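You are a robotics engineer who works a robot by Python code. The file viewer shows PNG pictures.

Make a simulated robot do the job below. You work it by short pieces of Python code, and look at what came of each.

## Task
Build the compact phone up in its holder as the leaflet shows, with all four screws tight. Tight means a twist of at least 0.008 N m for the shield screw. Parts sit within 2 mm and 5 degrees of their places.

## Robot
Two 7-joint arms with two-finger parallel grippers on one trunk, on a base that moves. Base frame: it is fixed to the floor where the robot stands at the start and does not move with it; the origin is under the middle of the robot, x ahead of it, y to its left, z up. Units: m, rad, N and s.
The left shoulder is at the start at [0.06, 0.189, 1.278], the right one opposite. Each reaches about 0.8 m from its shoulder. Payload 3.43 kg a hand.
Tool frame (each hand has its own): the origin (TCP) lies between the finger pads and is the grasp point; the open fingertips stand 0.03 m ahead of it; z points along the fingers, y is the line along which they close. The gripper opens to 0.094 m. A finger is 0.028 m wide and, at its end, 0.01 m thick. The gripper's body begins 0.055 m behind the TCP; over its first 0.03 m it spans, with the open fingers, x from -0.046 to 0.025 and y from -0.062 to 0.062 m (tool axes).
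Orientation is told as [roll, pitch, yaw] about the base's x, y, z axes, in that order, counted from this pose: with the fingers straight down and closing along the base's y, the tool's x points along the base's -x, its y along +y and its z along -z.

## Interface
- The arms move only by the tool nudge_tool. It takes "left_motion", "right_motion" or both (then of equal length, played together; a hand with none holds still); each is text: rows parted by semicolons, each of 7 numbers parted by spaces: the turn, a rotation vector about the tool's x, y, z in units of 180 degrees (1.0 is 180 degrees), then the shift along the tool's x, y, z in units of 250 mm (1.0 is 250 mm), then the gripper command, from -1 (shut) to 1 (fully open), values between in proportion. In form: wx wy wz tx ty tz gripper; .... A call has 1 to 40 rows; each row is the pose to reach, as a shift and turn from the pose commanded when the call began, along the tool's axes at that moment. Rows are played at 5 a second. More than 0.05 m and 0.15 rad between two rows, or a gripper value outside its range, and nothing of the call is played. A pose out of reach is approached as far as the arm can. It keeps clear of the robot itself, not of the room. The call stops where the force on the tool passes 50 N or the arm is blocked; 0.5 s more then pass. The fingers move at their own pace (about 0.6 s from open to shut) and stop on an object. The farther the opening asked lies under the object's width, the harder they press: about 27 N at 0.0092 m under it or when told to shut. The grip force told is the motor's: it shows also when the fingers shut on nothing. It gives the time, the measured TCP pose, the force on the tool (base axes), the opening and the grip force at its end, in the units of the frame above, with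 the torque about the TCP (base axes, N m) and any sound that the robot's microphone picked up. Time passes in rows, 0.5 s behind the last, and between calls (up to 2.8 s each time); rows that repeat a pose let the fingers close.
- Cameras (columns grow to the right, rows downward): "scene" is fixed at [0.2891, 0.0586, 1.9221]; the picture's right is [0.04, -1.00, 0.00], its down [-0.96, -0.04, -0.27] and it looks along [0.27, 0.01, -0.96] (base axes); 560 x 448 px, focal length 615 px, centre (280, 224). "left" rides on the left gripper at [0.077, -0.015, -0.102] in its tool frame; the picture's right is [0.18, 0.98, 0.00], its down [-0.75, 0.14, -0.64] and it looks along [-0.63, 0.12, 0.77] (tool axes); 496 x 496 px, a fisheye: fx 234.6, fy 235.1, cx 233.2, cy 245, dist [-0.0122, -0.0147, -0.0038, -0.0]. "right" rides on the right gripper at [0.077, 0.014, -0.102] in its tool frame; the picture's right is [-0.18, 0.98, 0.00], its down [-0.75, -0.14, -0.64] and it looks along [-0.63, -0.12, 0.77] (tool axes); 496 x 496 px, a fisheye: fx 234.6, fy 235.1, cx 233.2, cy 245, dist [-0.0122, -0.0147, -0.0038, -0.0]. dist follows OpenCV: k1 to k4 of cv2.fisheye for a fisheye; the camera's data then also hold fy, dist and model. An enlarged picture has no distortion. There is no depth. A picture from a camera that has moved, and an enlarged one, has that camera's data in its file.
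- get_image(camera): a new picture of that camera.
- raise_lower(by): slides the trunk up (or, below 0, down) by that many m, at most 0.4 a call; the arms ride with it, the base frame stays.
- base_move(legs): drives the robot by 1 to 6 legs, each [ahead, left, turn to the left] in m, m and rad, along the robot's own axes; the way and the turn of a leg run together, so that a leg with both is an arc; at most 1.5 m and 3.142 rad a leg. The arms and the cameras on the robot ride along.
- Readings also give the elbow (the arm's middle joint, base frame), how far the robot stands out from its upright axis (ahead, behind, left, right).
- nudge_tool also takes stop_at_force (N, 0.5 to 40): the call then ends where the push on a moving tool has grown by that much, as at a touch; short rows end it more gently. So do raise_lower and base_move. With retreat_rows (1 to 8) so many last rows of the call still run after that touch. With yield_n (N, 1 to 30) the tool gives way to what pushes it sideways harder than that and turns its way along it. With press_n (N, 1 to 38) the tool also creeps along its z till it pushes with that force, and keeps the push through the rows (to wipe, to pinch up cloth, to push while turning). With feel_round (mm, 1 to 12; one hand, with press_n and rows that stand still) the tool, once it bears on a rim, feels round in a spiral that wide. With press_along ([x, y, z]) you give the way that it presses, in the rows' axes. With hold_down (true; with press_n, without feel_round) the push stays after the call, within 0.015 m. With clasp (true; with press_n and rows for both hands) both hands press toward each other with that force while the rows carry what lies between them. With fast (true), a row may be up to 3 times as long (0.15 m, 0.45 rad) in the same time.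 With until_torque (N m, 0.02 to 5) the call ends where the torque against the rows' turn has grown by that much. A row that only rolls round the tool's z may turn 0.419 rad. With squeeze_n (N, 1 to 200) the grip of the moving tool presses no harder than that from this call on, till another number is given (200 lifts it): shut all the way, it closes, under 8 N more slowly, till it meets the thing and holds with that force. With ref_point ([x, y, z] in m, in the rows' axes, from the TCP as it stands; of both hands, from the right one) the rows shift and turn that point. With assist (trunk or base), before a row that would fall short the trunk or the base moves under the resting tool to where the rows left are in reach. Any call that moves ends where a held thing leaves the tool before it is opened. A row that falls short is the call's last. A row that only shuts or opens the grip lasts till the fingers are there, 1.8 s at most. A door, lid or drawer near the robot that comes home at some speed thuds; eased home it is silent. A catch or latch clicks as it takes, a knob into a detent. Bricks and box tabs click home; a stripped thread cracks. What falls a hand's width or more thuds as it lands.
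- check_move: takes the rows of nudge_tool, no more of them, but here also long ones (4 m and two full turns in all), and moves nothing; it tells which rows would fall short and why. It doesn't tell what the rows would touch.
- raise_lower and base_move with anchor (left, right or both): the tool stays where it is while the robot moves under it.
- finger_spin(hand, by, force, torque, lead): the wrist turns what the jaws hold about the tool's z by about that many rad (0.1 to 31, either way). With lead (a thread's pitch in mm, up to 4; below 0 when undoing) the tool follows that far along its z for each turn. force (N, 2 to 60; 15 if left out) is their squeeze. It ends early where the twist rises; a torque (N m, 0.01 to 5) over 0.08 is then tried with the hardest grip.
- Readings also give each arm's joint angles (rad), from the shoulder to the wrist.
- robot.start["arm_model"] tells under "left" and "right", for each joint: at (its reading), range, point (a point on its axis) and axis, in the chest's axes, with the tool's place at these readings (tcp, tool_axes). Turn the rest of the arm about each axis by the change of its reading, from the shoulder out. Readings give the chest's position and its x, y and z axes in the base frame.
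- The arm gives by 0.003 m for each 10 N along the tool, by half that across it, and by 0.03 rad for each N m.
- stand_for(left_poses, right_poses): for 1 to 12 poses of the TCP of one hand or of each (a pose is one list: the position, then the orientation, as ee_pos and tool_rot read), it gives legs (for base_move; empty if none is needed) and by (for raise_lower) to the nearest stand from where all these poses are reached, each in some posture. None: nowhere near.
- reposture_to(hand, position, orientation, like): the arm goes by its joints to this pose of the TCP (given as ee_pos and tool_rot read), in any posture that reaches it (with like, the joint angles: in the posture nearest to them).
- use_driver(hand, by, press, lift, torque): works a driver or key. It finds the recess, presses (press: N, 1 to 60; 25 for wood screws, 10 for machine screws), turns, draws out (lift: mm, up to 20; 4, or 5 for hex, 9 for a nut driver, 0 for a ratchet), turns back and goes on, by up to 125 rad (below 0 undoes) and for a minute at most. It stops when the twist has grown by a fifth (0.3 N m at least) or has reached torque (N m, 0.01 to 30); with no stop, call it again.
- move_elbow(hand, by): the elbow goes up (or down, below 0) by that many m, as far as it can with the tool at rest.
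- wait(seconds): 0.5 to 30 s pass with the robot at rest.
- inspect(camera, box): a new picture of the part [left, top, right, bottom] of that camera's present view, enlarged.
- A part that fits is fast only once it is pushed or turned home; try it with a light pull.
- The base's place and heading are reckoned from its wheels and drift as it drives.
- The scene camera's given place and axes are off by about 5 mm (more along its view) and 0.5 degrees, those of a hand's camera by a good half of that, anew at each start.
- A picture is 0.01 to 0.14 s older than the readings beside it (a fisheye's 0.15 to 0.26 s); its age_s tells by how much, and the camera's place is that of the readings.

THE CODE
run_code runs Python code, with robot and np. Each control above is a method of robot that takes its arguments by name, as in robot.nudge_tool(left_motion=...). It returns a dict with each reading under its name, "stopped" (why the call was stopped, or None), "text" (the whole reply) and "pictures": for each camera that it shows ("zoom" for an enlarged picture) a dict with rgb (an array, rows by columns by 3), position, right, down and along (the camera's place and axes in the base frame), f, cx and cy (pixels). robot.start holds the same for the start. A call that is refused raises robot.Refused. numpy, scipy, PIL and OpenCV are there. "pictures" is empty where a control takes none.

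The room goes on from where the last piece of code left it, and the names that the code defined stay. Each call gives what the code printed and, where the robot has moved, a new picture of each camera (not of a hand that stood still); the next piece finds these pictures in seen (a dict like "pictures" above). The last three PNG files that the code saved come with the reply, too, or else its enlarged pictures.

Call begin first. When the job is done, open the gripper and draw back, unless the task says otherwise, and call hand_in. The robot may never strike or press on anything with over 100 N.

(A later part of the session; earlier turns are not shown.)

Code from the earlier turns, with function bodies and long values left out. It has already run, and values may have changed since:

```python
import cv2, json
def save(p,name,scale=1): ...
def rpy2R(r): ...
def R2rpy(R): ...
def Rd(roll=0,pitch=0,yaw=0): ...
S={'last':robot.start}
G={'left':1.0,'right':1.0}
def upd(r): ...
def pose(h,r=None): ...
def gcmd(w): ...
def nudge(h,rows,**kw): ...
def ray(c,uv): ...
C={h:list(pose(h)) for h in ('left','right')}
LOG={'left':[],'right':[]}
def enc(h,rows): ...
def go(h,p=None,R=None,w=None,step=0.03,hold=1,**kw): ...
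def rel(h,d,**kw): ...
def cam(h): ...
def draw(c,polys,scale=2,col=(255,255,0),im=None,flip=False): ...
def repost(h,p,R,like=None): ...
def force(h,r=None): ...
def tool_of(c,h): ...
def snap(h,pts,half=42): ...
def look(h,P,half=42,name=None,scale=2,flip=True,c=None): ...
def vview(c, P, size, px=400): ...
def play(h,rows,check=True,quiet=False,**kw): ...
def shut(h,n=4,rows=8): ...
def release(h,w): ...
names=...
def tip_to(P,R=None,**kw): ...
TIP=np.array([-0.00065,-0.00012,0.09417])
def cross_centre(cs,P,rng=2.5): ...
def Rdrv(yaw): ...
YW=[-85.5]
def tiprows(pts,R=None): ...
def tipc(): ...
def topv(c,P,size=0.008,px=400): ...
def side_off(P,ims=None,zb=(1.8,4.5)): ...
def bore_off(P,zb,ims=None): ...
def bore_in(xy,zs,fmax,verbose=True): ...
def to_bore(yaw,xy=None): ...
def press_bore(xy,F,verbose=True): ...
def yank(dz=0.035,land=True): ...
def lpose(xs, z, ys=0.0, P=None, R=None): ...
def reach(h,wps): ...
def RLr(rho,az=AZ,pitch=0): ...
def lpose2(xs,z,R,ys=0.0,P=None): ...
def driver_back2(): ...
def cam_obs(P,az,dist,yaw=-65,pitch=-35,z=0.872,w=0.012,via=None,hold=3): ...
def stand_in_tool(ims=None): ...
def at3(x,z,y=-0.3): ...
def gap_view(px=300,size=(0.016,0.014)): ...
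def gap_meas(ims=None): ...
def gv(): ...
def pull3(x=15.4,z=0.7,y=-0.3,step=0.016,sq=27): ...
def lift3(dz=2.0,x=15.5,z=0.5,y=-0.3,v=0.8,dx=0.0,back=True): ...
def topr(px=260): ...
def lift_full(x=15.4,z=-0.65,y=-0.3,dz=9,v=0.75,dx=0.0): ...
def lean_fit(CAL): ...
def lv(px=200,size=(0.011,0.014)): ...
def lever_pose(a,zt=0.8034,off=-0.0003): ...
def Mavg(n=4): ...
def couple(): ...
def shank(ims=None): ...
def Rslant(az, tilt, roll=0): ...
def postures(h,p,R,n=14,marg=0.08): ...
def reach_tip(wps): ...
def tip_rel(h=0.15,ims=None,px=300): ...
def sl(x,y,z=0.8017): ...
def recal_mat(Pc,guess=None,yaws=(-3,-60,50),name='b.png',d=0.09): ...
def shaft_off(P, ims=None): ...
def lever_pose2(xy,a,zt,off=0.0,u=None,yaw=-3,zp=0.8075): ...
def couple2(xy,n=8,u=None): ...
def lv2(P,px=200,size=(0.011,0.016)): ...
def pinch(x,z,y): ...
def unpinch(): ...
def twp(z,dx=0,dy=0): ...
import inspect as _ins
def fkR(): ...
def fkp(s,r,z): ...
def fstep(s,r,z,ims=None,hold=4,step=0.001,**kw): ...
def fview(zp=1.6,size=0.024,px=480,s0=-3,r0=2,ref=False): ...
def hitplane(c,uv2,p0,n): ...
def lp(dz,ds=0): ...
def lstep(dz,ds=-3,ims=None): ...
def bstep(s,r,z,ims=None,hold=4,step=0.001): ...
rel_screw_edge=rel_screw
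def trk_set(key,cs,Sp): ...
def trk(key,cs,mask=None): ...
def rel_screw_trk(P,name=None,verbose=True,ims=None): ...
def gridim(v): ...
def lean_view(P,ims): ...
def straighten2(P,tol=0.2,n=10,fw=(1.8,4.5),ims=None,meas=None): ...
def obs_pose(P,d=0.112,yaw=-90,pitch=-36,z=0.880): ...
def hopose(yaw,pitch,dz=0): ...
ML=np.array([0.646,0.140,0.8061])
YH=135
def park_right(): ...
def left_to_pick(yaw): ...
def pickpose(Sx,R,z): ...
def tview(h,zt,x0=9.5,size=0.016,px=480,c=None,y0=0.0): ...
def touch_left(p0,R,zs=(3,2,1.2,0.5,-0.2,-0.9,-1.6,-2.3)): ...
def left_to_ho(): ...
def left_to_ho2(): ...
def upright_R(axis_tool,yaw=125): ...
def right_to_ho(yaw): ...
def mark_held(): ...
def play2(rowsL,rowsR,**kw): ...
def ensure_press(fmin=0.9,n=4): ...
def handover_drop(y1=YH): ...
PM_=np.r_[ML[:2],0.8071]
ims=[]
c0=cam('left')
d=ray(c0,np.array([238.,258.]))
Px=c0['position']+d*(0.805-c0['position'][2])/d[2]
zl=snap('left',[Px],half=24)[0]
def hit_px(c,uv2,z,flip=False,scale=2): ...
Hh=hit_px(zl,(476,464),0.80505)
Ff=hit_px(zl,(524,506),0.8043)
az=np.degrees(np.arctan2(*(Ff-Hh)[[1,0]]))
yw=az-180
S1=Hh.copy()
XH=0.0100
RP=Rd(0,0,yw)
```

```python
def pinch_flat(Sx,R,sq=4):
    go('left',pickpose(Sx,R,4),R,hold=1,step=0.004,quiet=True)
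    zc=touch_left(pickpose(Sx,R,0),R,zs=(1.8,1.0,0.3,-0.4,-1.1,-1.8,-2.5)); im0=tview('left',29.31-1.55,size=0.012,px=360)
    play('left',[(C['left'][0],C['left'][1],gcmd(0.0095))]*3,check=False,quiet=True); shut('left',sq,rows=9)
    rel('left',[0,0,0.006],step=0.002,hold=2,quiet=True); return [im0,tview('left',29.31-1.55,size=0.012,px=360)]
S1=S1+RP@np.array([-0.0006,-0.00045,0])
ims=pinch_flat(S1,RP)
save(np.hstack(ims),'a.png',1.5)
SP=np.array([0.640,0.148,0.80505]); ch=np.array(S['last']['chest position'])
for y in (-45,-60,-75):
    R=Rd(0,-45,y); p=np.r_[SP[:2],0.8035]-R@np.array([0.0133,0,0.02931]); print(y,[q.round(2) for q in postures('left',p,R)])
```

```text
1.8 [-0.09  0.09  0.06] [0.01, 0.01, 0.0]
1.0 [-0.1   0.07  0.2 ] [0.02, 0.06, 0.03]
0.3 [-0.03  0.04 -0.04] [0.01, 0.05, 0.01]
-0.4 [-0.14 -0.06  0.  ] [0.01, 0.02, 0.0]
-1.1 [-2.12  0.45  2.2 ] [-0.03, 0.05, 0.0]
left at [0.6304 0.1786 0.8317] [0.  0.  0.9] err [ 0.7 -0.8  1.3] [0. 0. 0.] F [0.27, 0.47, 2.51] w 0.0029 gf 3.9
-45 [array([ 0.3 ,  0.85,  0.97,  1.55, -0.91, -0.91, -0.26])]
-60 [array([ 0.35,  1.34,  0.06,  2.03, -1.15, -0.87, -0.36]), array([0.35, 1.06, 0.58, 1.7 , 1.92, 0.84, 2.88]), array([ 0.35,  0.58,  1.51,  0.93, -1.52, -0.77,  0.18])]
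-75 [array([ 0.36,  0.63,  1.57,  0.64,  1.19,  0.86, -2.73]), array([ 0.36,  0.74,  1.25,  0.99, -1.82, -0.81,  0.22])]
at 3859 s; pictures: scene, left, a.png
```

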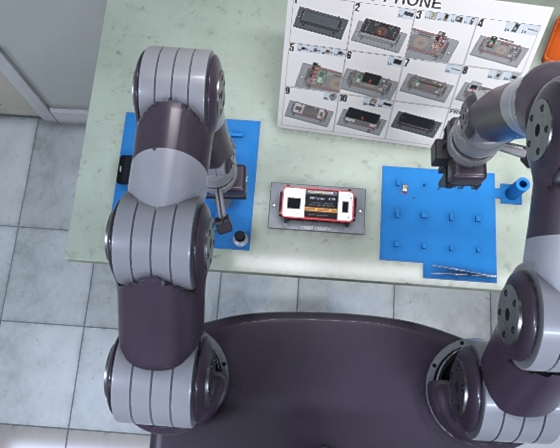

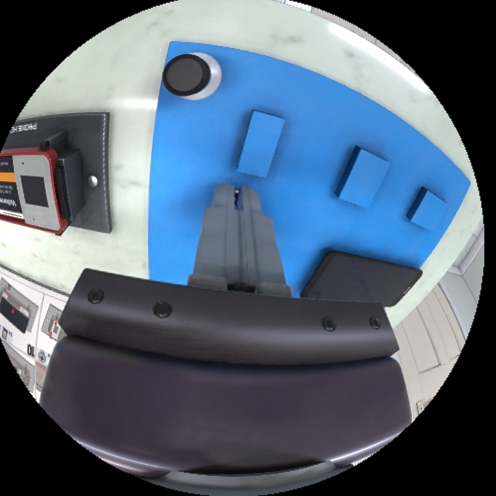

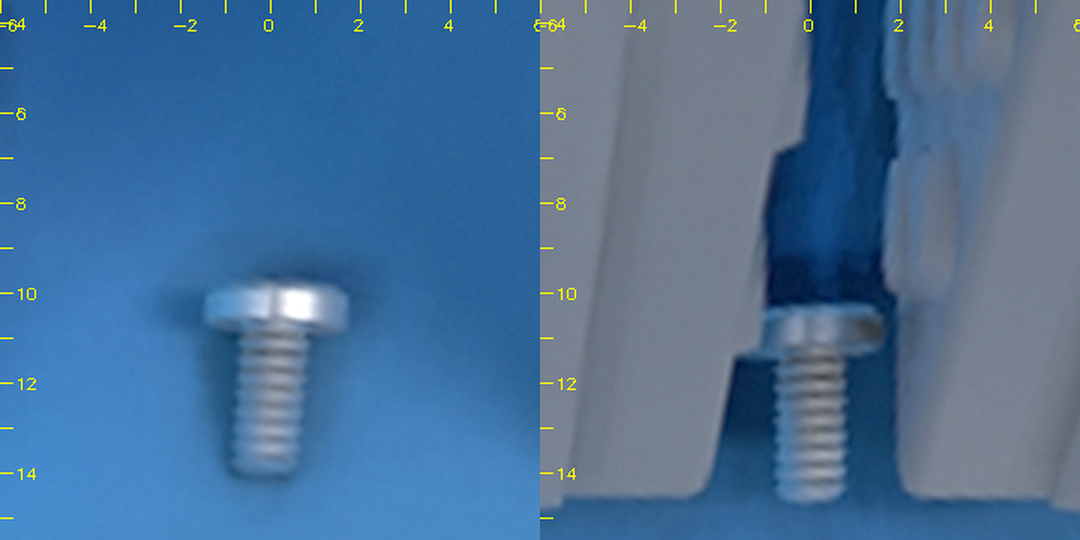

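```python
SP=np.array([0.638,0.214,0.80505]); PSI=-20
def lay_flat(Sx,yaw,xh):
    global XH
    XH=xh; R=Rd(0,0,yaw)
    go('left',np.r_[C['left'][0][:2],0.875],hold=0,quiet=True)
    y0=np.degrees(R2rpy(C['left'][1]))[2]
    go('left',pickpose(Sx,Rd(0,0,(y0+yaw)/2),42),Rd(0,0,(y0+yaw)/2),hold=0,quiet=True)
    go('left',pickpose(Sx,R,35),R,hold=0,quiet=True); go('left',pickpose(Sx,R,4),R,hold=1,step=0.01,quiet=True)
    print(S['last']['left_joint angles'])
    touch_left(pickpose(Sx,R,0),R,zs=(1.8,1.0,0.3,-0.4,-1.1,-1.8,-2.5))
    release('left',0.014); im=tview('left',29.31-1.55,size=0.012,px=360)
    c=snap('left',[Sx],half=24)[0]
    rel('left',[0,0,0.01],step=0.004,hold=0,quiet=True); return im,c
im,c=lay_flat(SP,PSI+180,0.0108)
save(im,'a.png',2); PLAY=tool_of(c,'left')
```

```text
[0.091, 0.944, 0.387, 1.806, 0.108, 0.002, 2.592]
1.8 [-0.04 -0.35 -0.05] [0.0, -0.01, 0.02]
1.0 [-0.03 -0.29 -0.21] [0.0, -0.01, -0.01]
0.3 [-0.16 -0.14  0.25] [0.01, 0.0, 0.02]
-0.4 [-0.08  0.21  0.82] [-0.02, 0.0, -0.01]
left at [0.6279 0.2177 0.8324] [  0.   0. 160.] err [ 0.4 -0.2  1.6] [-0.2  0.1 -0.1] F [-0.17, -0.7, 2.15] w 0.0138 gf 0.1
at 3874 s; pictures: scene, left, a.png
```

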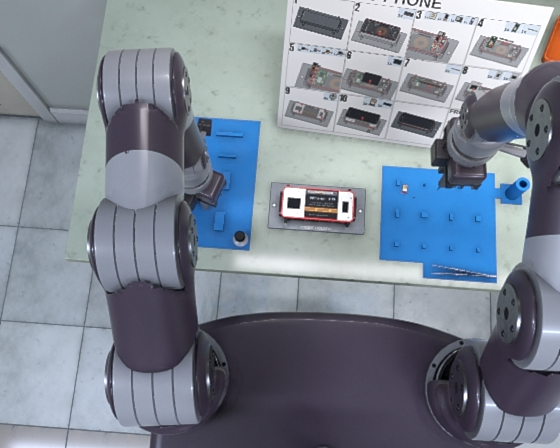

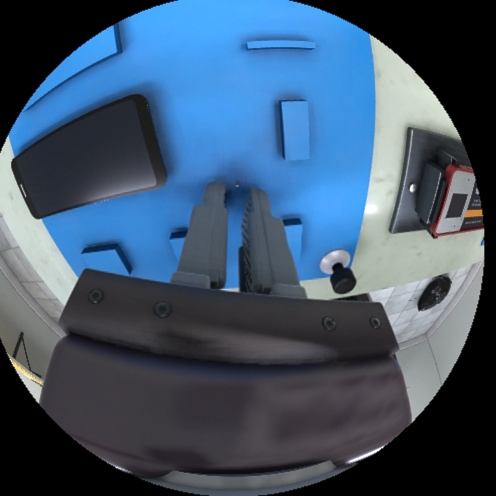

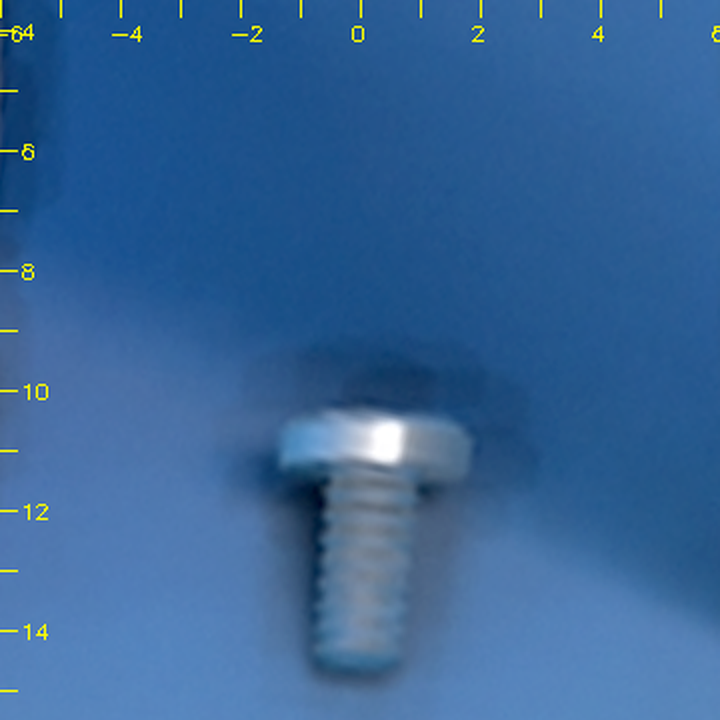

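```python
SH=PLAY[0]+PLAY[1]@np.array([0.01085,0.00027,0.02776]); print(SH); PSI=-17.5
CORN=np.array([0.0133,0,0.02931]); PIT=-46
def cornerpose(Sx,psi,z=0,s=0,lat=0):
    R=Rd(0,PIT,psi); u=np.array([np.cos(np.radians(psi)),np.sin(np.radians(psi)),0])
    return np.r_[Sx[:2],0.8035+z*1e-3]-u*s*1e-3-R[:,1]*lat*1e-3-R@CORN,R
go('left',np.r_[C['left'][0][:2],0.89],hold=0,quiet=True)
go('left',np.array([0.63,0.214,0.90]),Rd(0,0,80),hold=0,quiet=True)
go('left',np.array([0.63,0.214,0.90]),Rd(0,0,0),hold=0,quiet=True); print(S['last']['left_joint angles'])
go('left',np.array([0.63,0.214,0.89]),Rd(0,-25,0),hold=0,quiet=True); print(S['last']['left_joint angles'])
go('left',*cornerpose(SH,PSI,35),hold=0,quiet=True); print(S['last']['left_joint angles'])
go('left',*cornerpose(SH,PSI,12),hold=0,quiet=True,step=0.012,stop_at_force=3)
go('left',*cornerpose(SH,PSI,4),hold=3,step=0.004,stop_at_force=2)
zl=snap('left',[SH],half=24)[0]; v=vview(zl,SH,(0.024,0.016),720); save(v['rgb'],'a.png',1.5)
zs=look('scene',np.array([0.56,0.23,0.83]),half=70,name='b.png',scale=1.5)
```

```text
[0.6384 0.2144 0.8054]
[0.079, 0.805, 0.286, 1.967, 0.007, 0.084, -0.087]
[0.106, 0.637, 0.66, 2.025, -0.072, -0.611, -0.038]
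[0.375, 0.801, 0.846, 1.888, -0.518, -1.129, -0.271]
left at [0.6271 0.218  0.8374] [ -0.  -46.  -17.5] err [ 0.8  1.  -0.6] [0.1 0.2 0.3] F [0.17, 0.05, -0.2] w 0.0138 gf 0.1
at 3887 s; pictures: scene, left, a.png, b.png
```

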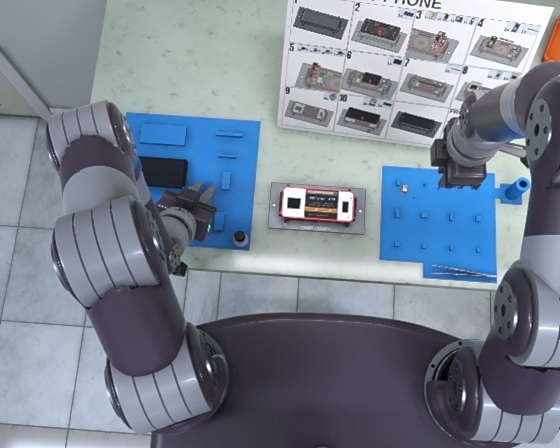

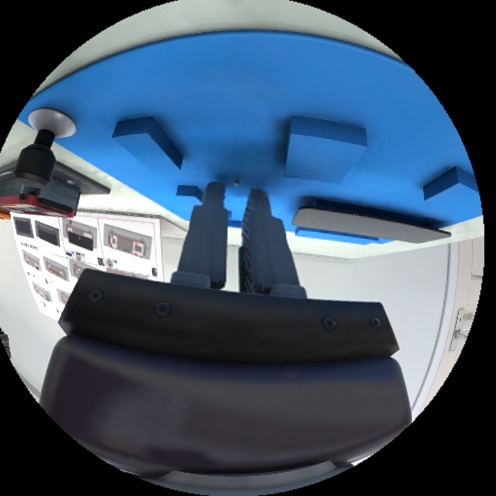

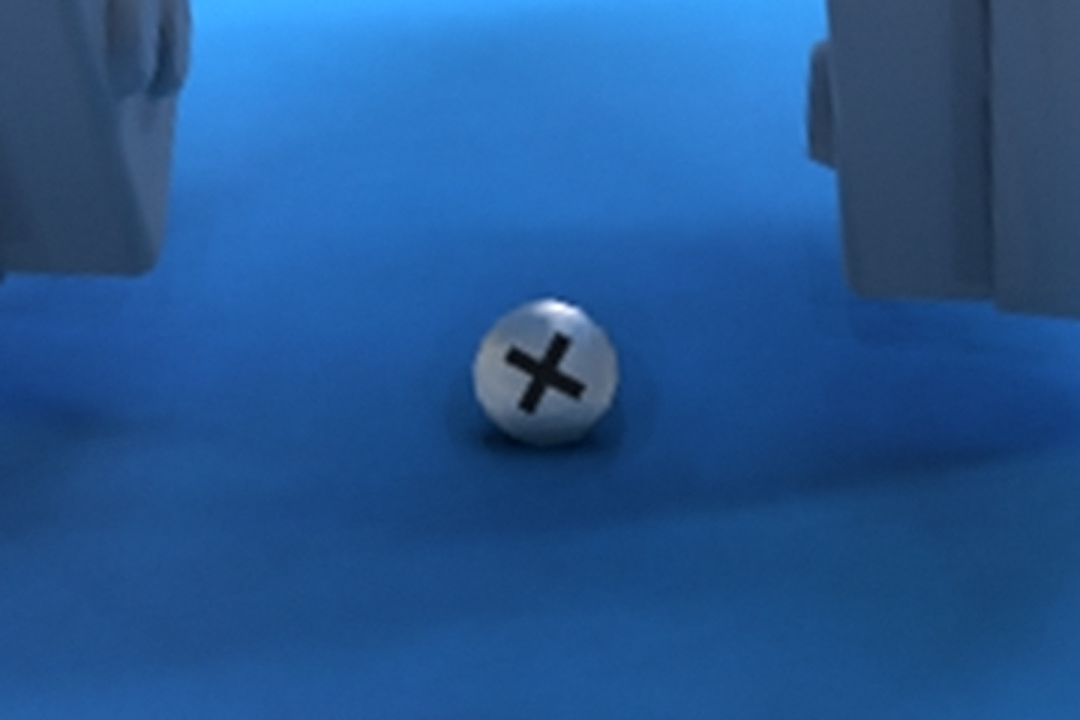

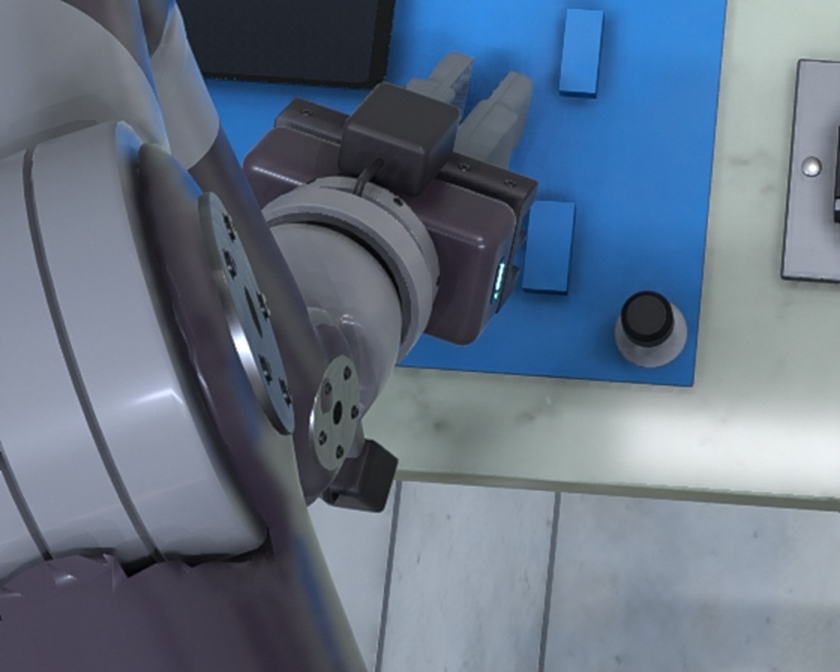

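```python
def corner_view(Sx,px=720):
    c=snap('left',[Sx],half=24)[0]; p,R=tool_of(c,'left'); Pc=p+R@CORN
    v=vview(c,Pc+[0,0,0.00155],(0.024,0.010),px); im=np.uint8(255*(v['rgb']/255.)**0.7).copy(); H_=im.shape[0]
    cc=cross_centre([c],Pc+[0,0,0.00155],rng=6) if False else None
    for k in range(-4,5): cv2.line(im,(px//2-150,int(H_/2+k*30)),(px//2-140,int(H_/2+k*30)),(255,255,0))
    cv2.drawMarker(im,(px//2,H_//2),(255,0,0),cv2.MARKER_CROSS,10)
    return np.array(draw(dict(v,rgb=im),[[Pc-R[:,1]*0.011,Pc+R[:,1]*0.011]],1,(255,0,0))),v
p0,R0=cornerpose(SH,PSI,0)
zc_=touch_left(p0,R0,zs=(2.4,1.6,0.8,0.1,-0.6,-1.3,-2.0,-2.7)); print(zc_)
im,v=corner_view(SH); save(im,'a.png',2)
```

```text
2.4 [-0.17 -0.14  0.15] [0.02, -0.01, 0.0]
1.6 [-0.03  0.2   0.01] [-0.01, -0.01, 0.01]
0.8 [ 0.16  0.26 -0.33] [-0.01, -0.03, -0.01]
0.1 [-0.38  1.04  2.36] [0.0, -0.02, 0.03]
0.9428571428571428
at 3891 s; pictures: scene, left, a.png
```

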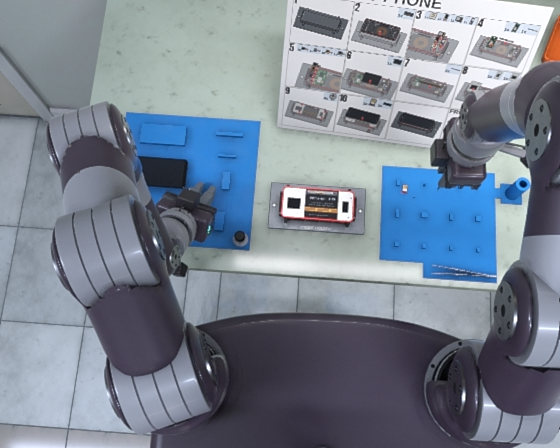

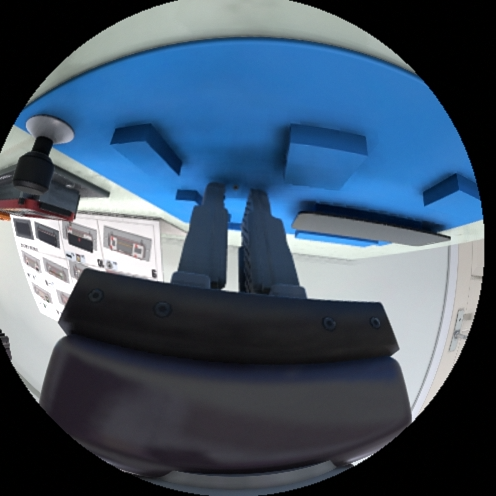

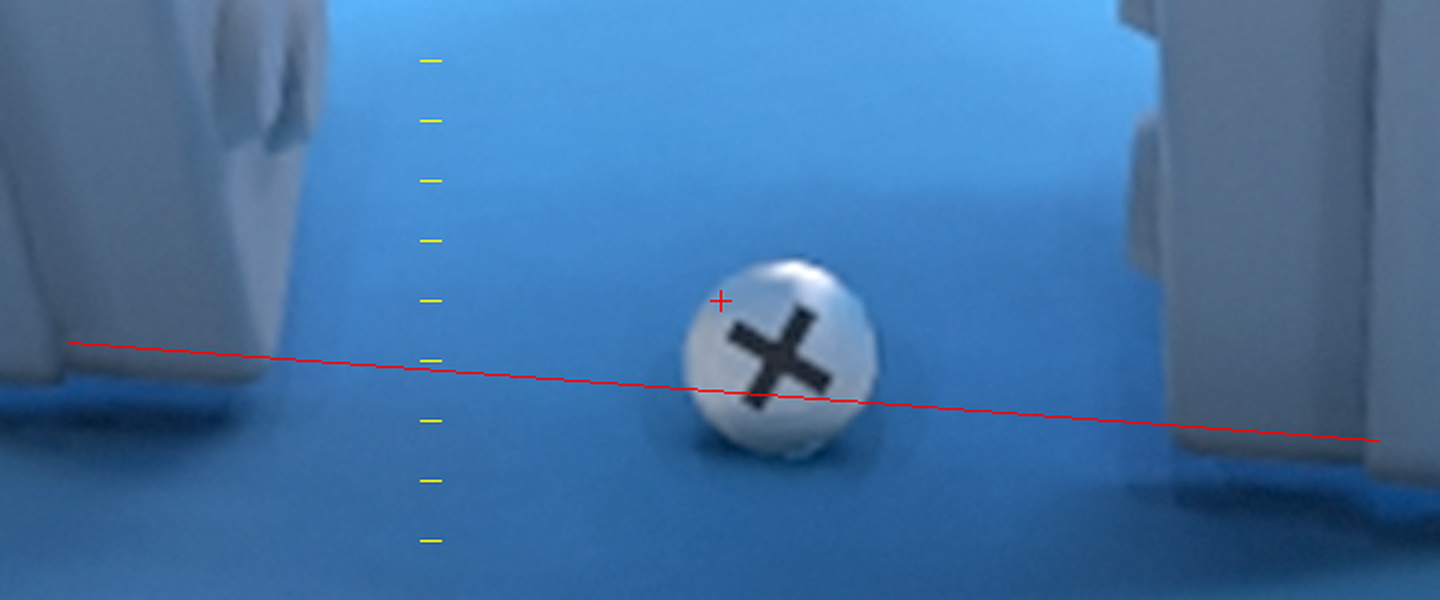

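```python
def head_in_corner(Sx):
    im,v=corner_view(Sx); g=np.float32(v['rgb']); L_=np.log(g.mean(2)+10)
    bh=cv2.morphologyEx(cv2.GaussianBlur(L_,(0,0),1.0),cv2.MORPH_BLACKHAT,cv2.getStructuringElement(cv2.MORPH_ELLIPSE,(19,19)))
    sc=cv2.blur(bh,(41,41)); H_,W_=bh.shape; sub=sc[H_//2-90:H_//2+110,W_//2-140:W_//2+140]; j,i=np.unravel_index(sub.argmax(),sub.shape); c0=np.array([j+H_//2-90,i+W_//2-140],float)
    J,I=np.mgrid[:H_,:W_]
    for _ in range(4):
        m=np.hypot(J-c0[0],I-c0[1])<34; w_=np.clip(bh-0.4*bh[m].max(),0,None)*m; c0=np.array([(w_*J).sum(),(w_*I).sum()])/w_.sum()
    lat=-(c0[1]+0.5-W_/2)/30; dl=1.465-(c0[0]+0.5-H_/2)/30-lat*0.075
    cv2.drawMarker(im,(int(c0[1]),int(c0[0])),(0,255,0),cv2.MARKER_CROSS,10); return lat,dl,im
def seat_corner(Sx,psi,n=6):
    s_,lat_=0.0,0.0; got=[]
    for k in range(n):
        lat,dl,im=head_in_corner(Sx); print('lat %.2f  dl %.2f'%(lat,dl),force('left'))
        if abs(lat)<0.35 and 0.4<dl<0.72 and force('left')[2]>0.5: return True,im
        got.append((lat_-lat,s_-(dl-0.55)/0.326)); lat_,s_=np.mean(got,0)
        p0,R0=cornerpose(Sx,psi,0,s_,lat_); go('left',p0+[0,0,0.003],R0,hold=1,quiet=True,check=False)
        touch_left(p0,R0,zs=(1.2,0.5,-0.1,-0.7,-1.3))
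    return False,im
ok,im=seat_corner(SH,PSI); print(ok); save(im,'a.png',2)
```

```text
lat -1.00  dl 0.60 [-0.38  1.04  2.36]
NOTE ['stops so far: 1, the hardest at 63 N', 'stopped in row 5 (left hand): the force on the tool passed its limit at 63 N (the readings are from after the stop); the commanded pose is now the measured one']
resync stopped in row 5 (left hand): the force on the tool passed its limit at 63 N (the readings are from after the stop); the commanded pose is now the measured one
left t=3891.9 p [0.6222 0.2216 0.8302] rpy [  4.47 -60.1  -26.07] F [-0.5, 0.1, -0.4] w 0.0137 gf 0.0 stopped stopped in row 5 (left hand): the force on the tool passed its limit at 63 N (the readings are from after the stop); the commanded pose is now the measured one
NOTE ['stops so far: 1, the hardest at 63 N']
1.2 [10.66 -2.11 11.5 ] [-0.2, -0.42, 0.09]
lat -0.95  dl 5.23 [10.66 -2.11 11.5 ]
NOTE ['stops so far: 1, the hardest at 63 N']
NOTE ['stops so far: 1, the hardest at 63 N']
1.2 [ 0.43  0.86 27.93] [-0.13, -0.35, 0.02]
lat -0.88  dl 5.36 [ 0.43  0.86 27.93]
NOTE ['stops so far: 1, the hardest at 63 N']
NOTE ['stops so far: 1, the hardest at 63 N']
1.2 [-5.8   1.39 38.62] [-0.16, -0.3, 0.07]
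lat -0.89  dl 5.37 [-5.8   1.39 38.62]
NOTE ['stops so far: 1, the hardest at 63 N']
NOTE ['stops so far: 1, the hardest at 63 N']
1.2 [-9.28  2.23 45.62] [-0.15, -0.26, 0.07]
lat -0.88  dl 5.39 [-9.28  2.23 45.62]
NOTE ['stops so far: 2, the hardest at 63 N', 'stopped in row 2 (left hand): the force on the tool passed its limit at 51 N (the readings are from after the stop); the commanded pose is now the measured one']
resync stopped in row 2 (left hand): the force on the tool passed its limit at 51 N (the readings are from after the stop); the commanded pose is now the measured one
left t=3899.3 p [0.6114 0.2232 0.8341] rpy [ -0.06 -47.04 -17.48] F [-2.5, 0.0, 6.6] w 0.0137 gf 0.0 stopped stopped in row 2 (left hand): the force on the tool passed its limit at 51 N (the readings are from after the stop); the commanded pose is now the measured one
NOTE ['stops so far: 3, the hardest at 63 N', 'stopped in row 7 (left hand): the force on the tool passed its limit at 52 N (the readings are from after the stop); the commanded pose is now the measured one']
resync stopped in row 7 (left hand): the force on the tool passed its limit at 52 N (the readings are from after the stop); the commanded pose is now the measured one
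left t=3901.0 p [0.6134 0.2248 0.8338] rpy [ -0.06 -48.7  -17.48] F [-2.4, 0.0, 5.6] w 0.0131 gf 0.1 stopped stopped in row 7 (left hand): the force on the tool passed its limit at 52 N (the readings are from after the stop); the commanded pose is now the measured one
1.2 [-2.4  0.   5.6] [-0.06, -0.05, -0.05]
lat -3.00  dl 4.24 [-2.4  0.   5.6]
NOTE ['stops so far: 4, the hardest at 63 N', 'stopped in row 2 (left hand): the force on the tool passed its limit at 56 N (the readings are from after the stop); the commanded pose is now the measured one']
resync stopped in row 2 (left hand): the force on the tool passed its limit at 56 N (the readings are from after the stop); the commanded pose is now the measured one
left t=3901.7 p [0.6127 0.2251 0.8326] rpy [ -0.29 -48.41 -17.42] F [-3.1, -0.5, 6.9] w 0.0132 gf 0.0 stopped stopped in row 2 (left hand): the force on the tool passed its limit at 56 N (the readings are from after the stop); the commanded pose is now the measured one
NOTE ['stops so far: 5, the hardest at 63 N', 'stopped in row 7 (left hand): the force on the tool passed its limit at 52 N (the readings are from after the stop); the commanded pose is now the measured one']
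resync stopped in row 7 (left hand): the force on the tool passed its limit at 52 N (the readings are from after the stop); the commanded pose is now the measured one
left t=3903.5 p [0.6139 0.2257 0.8327] rpy [ -0.34 -48.59 -17.3 ] F [-3.9, -1.9, 7.3] w 0.013 gf 0.0 stopped stopped in row 7 (left hand): the force on the tool passed its limit at 52 N (the readings are from after the stop); the commanded pose is now the measured one
1.2 [-3.9 -1.9  7.3] [-0.04, -0.01, -0.04]
False
at 3904 s; hardest force stop 63 N; pictures: scene, left, a.png
```

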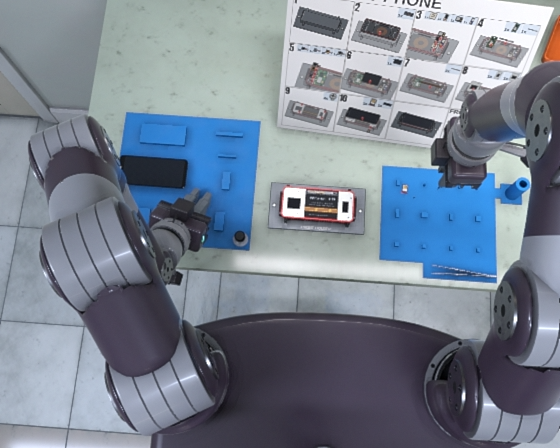

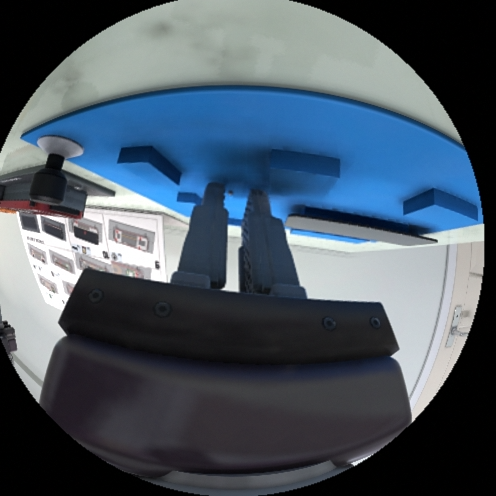

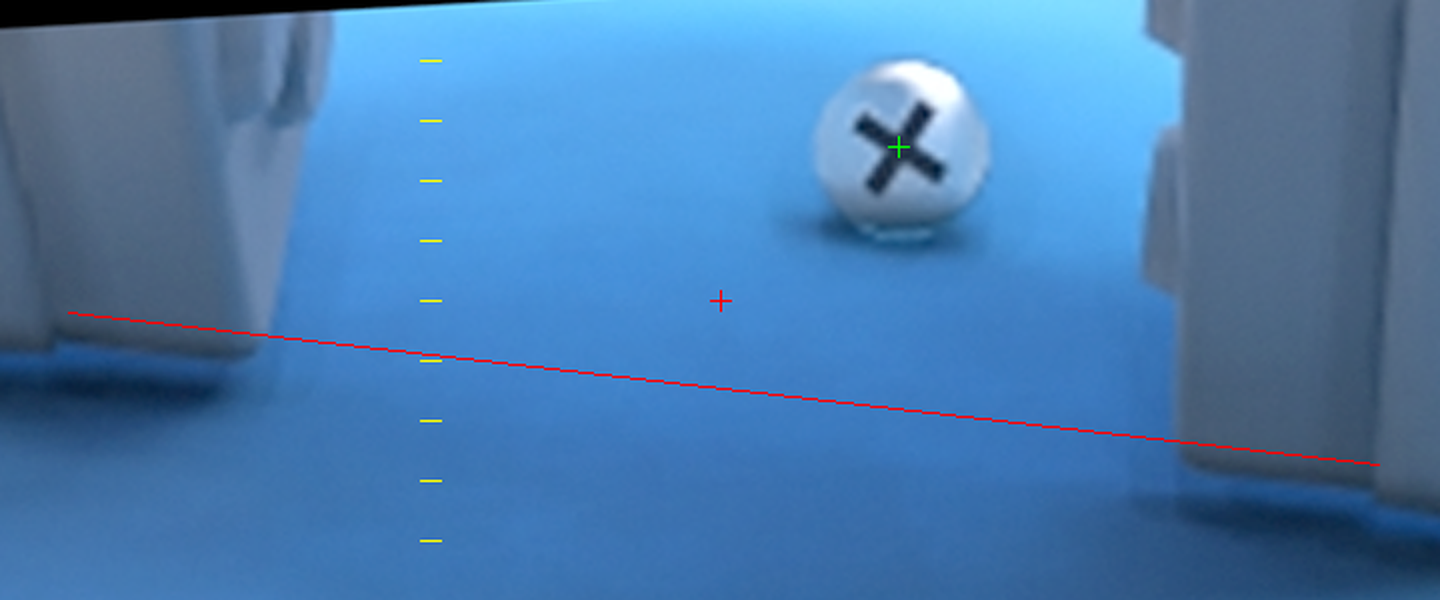

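```python
print(C['left'][0],np.degrees(R2rpy(C['left'][1])),pose('left')[0],S['last']['left_tool_rot'],S['last']['left_joint angles'],S['last']['chest position'],S['last']['robot x, y, heading'])
print('SH',SH,'PIT',PIT,'PSI',PSI,'CORN',CORN)
a,b=cornerpose(SH,PSI,0,-0.15,1.0); print(a,np.degrees(R2rpy(b)))
print(p0,np.degrees(R2rpy(R0)))
print(enc('left',[(C['left'][0]+[0,0,0.003],C['left'][1],G['left'])]))
print(S['last']['text'])
```

```text
[0.6139 0.2257 0.8327] [-173.8533  -40.6234  145.6673] [0.6139 0.2257 0.8327] [-0.006, -0.848, -0.302] [0.469, 0.941, 0.906, 1.747, -0.602, -1.203, -0.33] [0.2434, 0.0003, 1.2103] [0.2395, 0.0, -0.003]
SH [0.6384 0.2144 0.8054] PIT -46 PSI -17.5 CORN [0.0133 0.     0.0293]
[0.6111 0.2257 0.8159] [-173.1283  -43.164   145.239 ]
[0.6271 0.218  0.8334] [-92.898  -77.4914  87.8225]
['0.000000 0.000000 0.000000 -0.011682 0.002661 0.000670 -0.702128']
time: 3903.5
left_ee_pos: [0.6139, 0.2257, 0.8327]
left_tool_rot: [-0.006, -0.848, -0.302]
left_force: [-3.9, -1.9, 7.3]
left_wrist_torque: [-0.04, -0.01, -0.04]
left_gripper_width: 0.013
left_gripper_force: 0.0
left_joint angles: [0.469, 0.941, 0.906, 1.747, -0.602, -1.203, -0.33]
left_elbow: [0.5443, 0.3123, 1.2277]
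right_ee_pos: [0.6407, -0.1974, 0.9903]
right_tool_rot: [0.002, 0.025, 1.574]
right_force: [-0.2, 0.2, -0.4]
right_wrist_torque: [-0.01, 0.01, -0.02]
right_gripper_width: 0.0125
right_gripper_force: 23.6
right_joint angles: [0.016, 0.436, 0.401, 1.937, -0.065, 0.365, -1.529]
right_elbow: [0.5124, -0.193, 1.438]
left joints allow a turn about the tool's z of: [2.793, -3.316]
trunk travel left (down, up): [-0.785, 0.205]
robot x, y, heading: [0.2395, 0.0, -0.003]
stands out: [0.447, 0.246, 0.379, 0.3]
chest position: [0.2434, 0.0003, 1.2103]
chest axes: [[1.0, -0.0012, -0.0014], [0.0012, 1.0, -0.0005], [0.0014, 0.0005, 1.0]]
stops so far: 5, the hardest at 63 N
stopped in row 7 (left hand): the force on the tool passed its limit at 52 N (the readings are from after the stop); the commanded pose is now the measured one
at 3904 s; pictures: none, as the robot has not moved
```

```python
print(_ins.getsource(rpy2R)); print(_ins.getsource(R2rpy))
R0=np.diag([-1.,1.,-1.]); _R0_OK=R0.copy()
import types,builtins
used=set()
for k,f in list(globals().items()):
    if isinstance(f,types.FunctionType) and f.__globals__ is globals():
        import dis
        def names(co):
            o={i.argval for i in dis.get_instructions(co) if i.opname=='LOAD_GLOBAL'}
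            for c_ in co.co_consts:
                if isinstance(c_,types.CodeType): o|=names(c_)
            return o
        used|=names(f.__code__)
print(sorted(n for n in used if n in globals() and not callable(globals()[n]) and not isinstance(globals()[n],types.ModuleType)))
_nudge0=nudge
def nudge(h,rows,**kw):
    assert np.allclose(R0,_R0_OK),'R0 changed'
    r=_nudge0(h,rows,**kw)
    if r['stopped'] and 'passed its limit' in str(r['stopped']):
        C[h]=list(pose(h,r)); LOG[h]=[]; raise RuntimeError(r['stopped'])
    return r
C['left']=list(pose('left')); LOG['left']=[]; print(np.degrees(R2rpy(C['left'][1])), C['left'][1].round(2))
print(np.degrees(R2rpy(C['right'][1])))
```

```text
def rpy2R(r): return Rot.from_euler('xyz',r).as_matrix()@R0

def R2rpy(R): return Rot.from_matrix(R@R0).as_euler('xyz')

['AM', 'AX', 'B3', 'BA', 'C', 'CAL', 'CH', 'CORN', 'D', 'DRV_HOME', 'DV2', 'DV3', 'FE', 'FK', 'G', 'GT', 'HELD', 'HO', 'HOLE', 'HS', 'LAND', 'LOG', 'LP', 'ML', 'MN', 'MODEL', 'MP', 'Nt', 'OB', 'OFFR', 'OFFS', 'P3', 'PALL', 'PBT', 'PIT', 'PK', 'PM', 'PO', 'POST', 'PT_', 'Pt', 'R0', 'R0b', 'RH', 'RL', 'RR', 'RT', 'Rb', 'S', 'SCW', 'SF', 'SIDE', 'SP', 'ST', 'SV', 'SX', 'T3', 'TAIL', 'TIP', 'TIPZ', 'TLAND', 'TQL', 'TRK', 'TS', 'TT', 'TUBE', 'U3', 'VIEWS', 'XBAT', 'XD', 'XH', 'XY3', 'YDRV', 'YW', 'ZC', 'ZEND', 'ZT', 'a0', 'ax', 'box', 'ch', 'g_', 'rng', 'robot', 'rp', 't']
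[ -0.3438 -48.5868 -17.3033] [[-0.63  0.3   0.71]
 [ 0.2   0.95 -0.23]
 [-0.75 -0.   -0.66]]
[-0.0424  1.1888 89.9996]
at 3904 s; pictures: none, as the robot has not moved
```

```python
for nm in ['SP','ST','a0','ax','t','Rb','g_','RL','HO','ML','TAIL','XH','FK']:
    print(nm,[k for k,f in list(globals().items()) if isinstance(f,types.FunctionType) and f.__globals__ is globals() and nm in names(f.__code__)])
rel('left',[0,0,0.004],hold=2,step=0.002,stop_at_force=3)
go('left',*cornerpose(SH,PSI,10,8),hold=2,step=0.004,stop_at_force=3)
go('left',*cornerpose(SH,PSI,5,0,1.0),hold=3,step=0.004,stop_at_force=3)
zs=look('scene',np.array([0.62,0.25,0.81]),half=80,name='b.png',scale=1.5)
zl=look('left',SH,half=60,name='a.png',scale=2)
```

```text
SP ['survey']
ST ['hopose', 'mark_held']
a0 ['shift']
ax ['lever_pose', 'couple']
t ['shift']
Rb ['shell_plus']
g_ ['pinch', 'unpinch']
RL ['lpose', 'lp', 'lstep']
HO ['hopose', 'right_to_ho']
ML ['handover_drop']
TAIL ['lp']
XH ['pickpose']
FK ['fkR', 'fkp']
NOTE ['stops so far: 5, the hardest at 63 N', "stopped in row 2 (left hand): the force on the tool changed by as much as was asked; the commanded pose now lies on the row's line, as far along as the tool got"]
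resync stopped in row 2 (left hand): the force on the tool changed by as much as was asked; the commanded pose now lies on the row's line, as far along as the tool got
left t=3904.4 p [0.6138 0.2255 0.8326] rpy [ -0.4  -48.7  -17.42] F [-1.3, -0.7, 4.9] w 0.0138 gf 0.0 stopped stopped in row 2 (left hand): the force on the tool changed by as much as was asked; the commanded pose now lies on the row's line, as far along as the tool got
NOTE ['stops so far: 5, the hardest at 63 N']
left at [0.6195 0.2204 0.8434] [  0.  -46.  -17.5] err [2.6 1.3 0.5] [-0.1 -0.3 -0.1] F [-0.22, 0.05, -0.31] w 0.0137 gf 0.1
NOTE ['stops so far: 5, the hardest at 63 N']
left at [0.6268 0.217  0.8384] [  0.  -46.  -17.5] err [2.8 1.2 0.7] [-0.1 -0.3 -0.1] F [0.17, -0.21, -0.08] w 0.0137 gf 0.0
at 3907 s; pictures: scene, left, b.png, a.png
```

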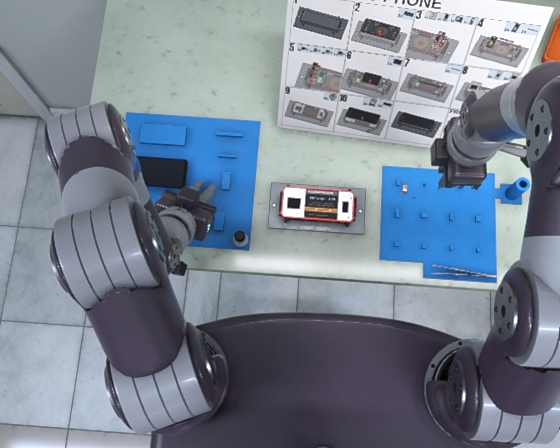

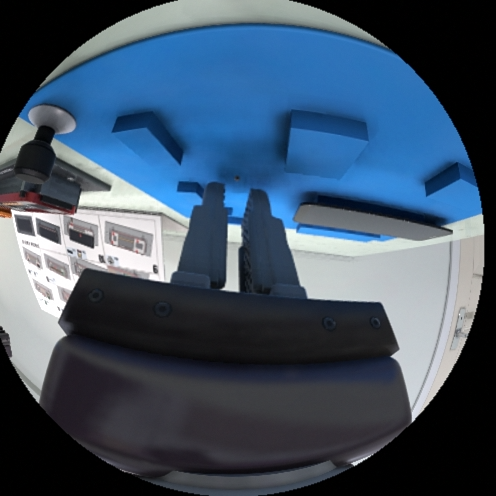

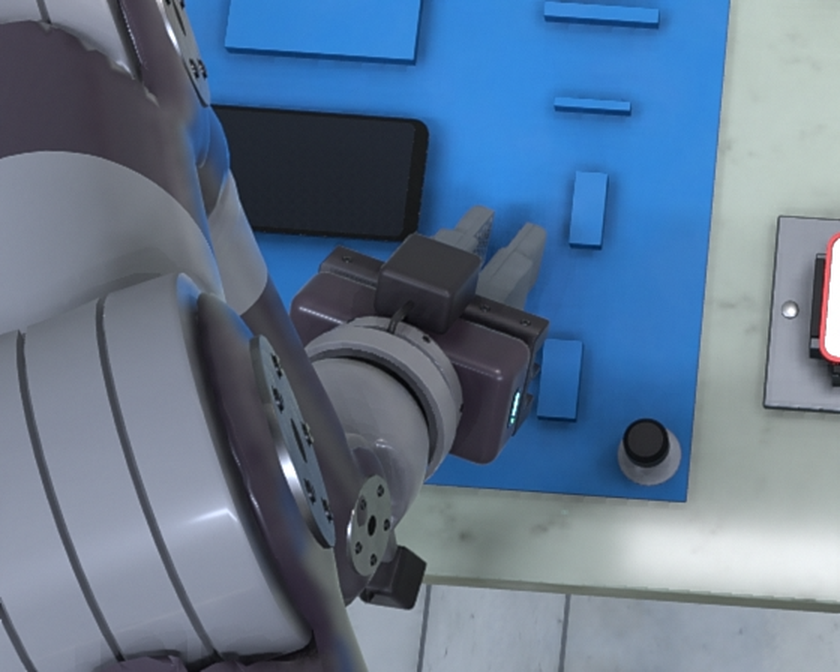

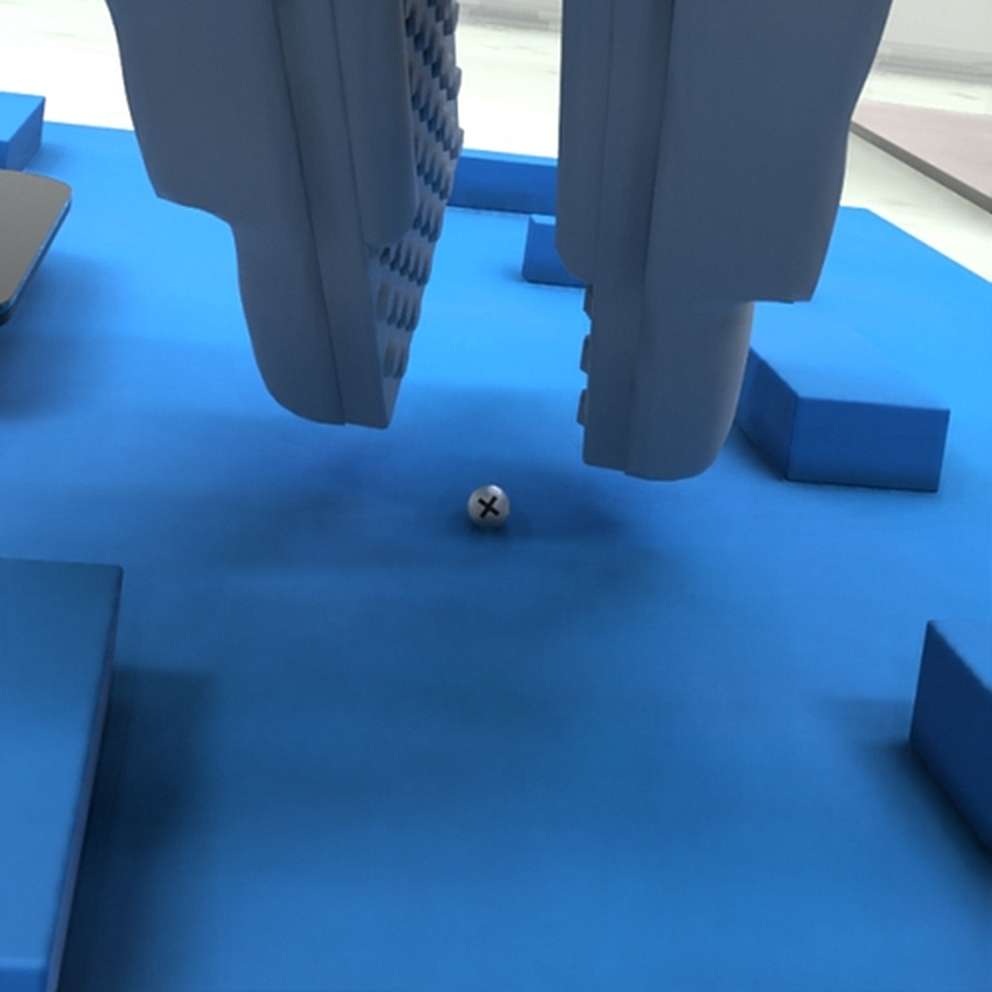

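```python
_nudge1=nudge
def nudge(h,rows,**kw):
    r=_nudge1(h,rows,**kw); r['text']='\n'.join(l for l in r['text'].split('\n') if not l.startswith('stops so far')); return r
C['left'][0]=C['left'][0]+np.array([0.002,0.0003,0.0008]); LOG['left']=[]
def seat_corner(Sx,psi,n=6,lat0=0.0):
    s_,lat_=0.0,lat0; got=[]
    for k in range(n):
        pc,Rc=cornerpose(Sx,psi,0,s_,lat_); go('left',pc+[0,0,0.0032],Rc,hold=1,quiet=True)
        touch_left(pc,Rc,zs=(1.8,1.1,0.5,-0.1,-0.7,-1.3,-1.9))
        lat,dl,im=head_in_corner(Sx); print('lat %.2f  dl %.2f'%(lat,dl),force('left'))
        if abs(lat)<0.35 and 0.4<dl<0.72 and force('left')[2]>0.5: return True,im
        if abs(lat)>3 or abs(dl-0.55)>1.2: break
        got.append((lat_-lat,s_-(dl-0.55)/0.326)); lat_,s_=np.mean(got,0)
    return False,im
ok,im=seat_corner(SH,PSI,lat0=0.8); print(ok); save(im,'a.png',2)
```

```text
1.8 [0.07 0.03 0.06] [0.0, -0.01, -0.05]
1.1 [ 0.13 -0.05  0.11] [0.0, -0.02, 0.01]
0.5 [-0.02  0.01  0.09] [-0.03, 0.0, 0.0]
-0.1 [0.23 1.19 2.9 ] [0.03, -0.04, -0.03]
lat -0.58  dl 0.81 [0.23 1.19 2.9 ]
1.8 [0.19 0.26 0.16] [-0.02, -0.02, -0.01]
1.1 [ 0.18 -0.21 -0.32] [-0.06, 0.01, 0.0]
0.5 [-0.08  0.13  0.16] [0.0, -0.02, 0.0]
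-0.1 [ 0.11 -0.73  2.98] [0.03, -0.05, -0.01]
lat 0.84  dl 0.22 [ 0.11 -0.73  2.98]
1.8 [ 0.12 -0.06 -0.11] [0.0, 0.0, 0.01]
1.1 [ 0.11 -0.5   0.34] [0.01, 0.02, 0.0]
0.5 [ 0.05 -0.06  0.49] [-0.03, 0.02, 0.0]
-0.1 [ 0.05 -0.81  2.74] [0.01, -0.05, 0.04]
lat 0.93  dl 0.51 [ 0.05 -0.81  2.74]
1.8 [-0.07 -0.02 -0.23] [0.0, 0.01, 0.02]
1.1 [0.23 0.04 0.48] [0.02, 0.0, 0.01]
0.5 [-0.31  0.56  0.4 ] [0.0, -0.03, 0.0]
-0.1 [-1.18 -0.57  2.86] [0.0, 0.02, 0.01]
lat 0.33  dl 0.80 [-1.18 -0.57  2.86]
1.8 [-0.01  0.27 -0.16] [0.0, 0.0, -0.02]
1.1 [-0.2   0.03 -0.08] [0.01, -0.01, 0.03]
0.5 [-0.15 -0.07  0.62] [0.0, 0.01, 0.02]
-0.1 [-1.86 -0.06  3.31] [0.02, 0.01, 0.01]
lat 0.39  dl 0.87 [-1.86 -0.06  3.31]
1.8 [ 0.29  0.38 -0.08] [-0.01, 0.0, 0.01]
1.1 [-0.02 -0.02  0.16] [0.03, 0.0, -0.02]
0.5 [ 0.21 -0.03  0.07] [-0.01, -0.01, 0.02]
-0.1 [0.14 0.95 2.69] [0.05, -0.04, 0.03]
lat 0.31  dl 0.40 [0.14 0.95 2.69]
True
at 3933 s; pictures: scene, left, a.png
```

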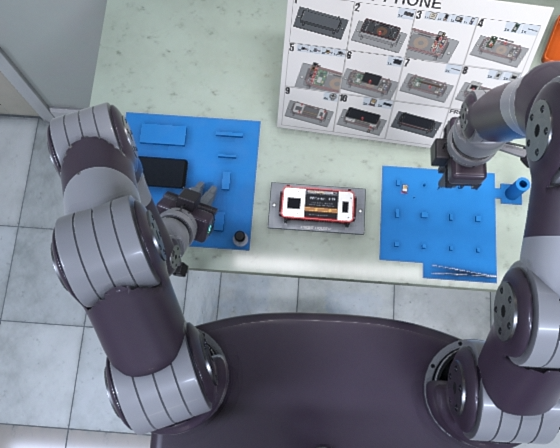

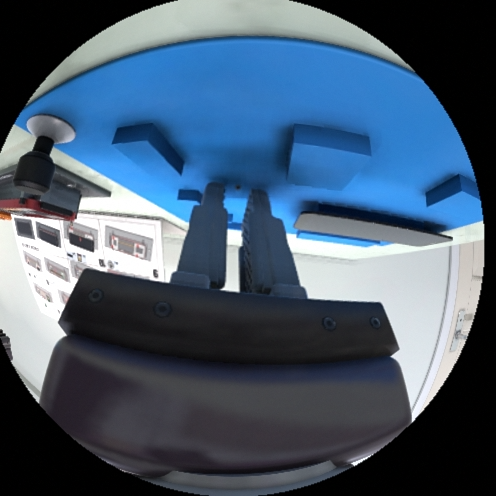

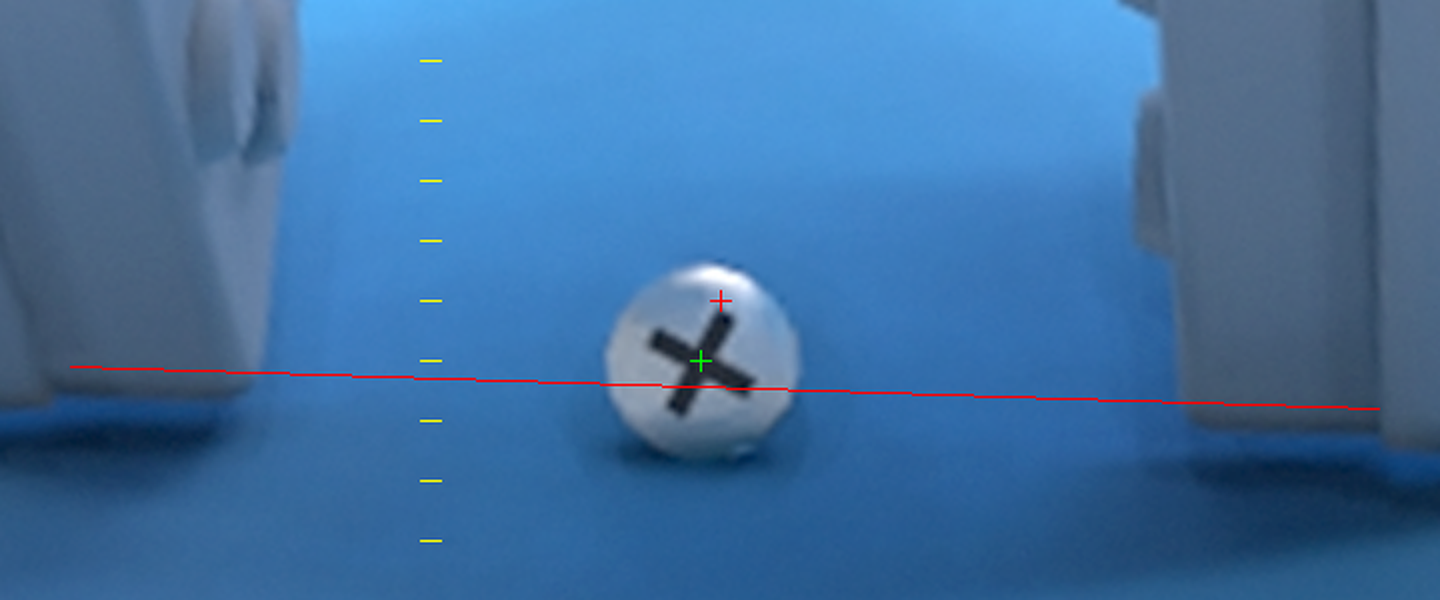

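```python
play('left',[(C['left'][0],C['left'][1],gcmd(0.0095))]*3,check=False,quiet=True); shut('left',4,rows=9)
im1,_=corner_view(SH)
rel('left',[0,0,0.006],step=0.002,hold=3)
im2,_=corner_view(SH+[0,0,0.005])
save(np.vstack([im1,im2]),'a.png',1.5)
```

```text
left at [0.6276 0.2173 0.8333] [  0.  -46.  -17.5] err [-0.6 -0.6  0.8] [-0.1 -0.1 -0.1] F [-0.09, -0.23, 3.23] w 0.0029 gf 3.8
left at [0.6276 0.2173 0.8393] [  0.  -46.  -17.5] err [-0.1 -0.2 -0.9] [-0.1  0.  -0.1] F [0.2, 0.07, -0.52] w 0.0029 gf 4.0
at 3937 s; pictures: scene, left, a.png
```

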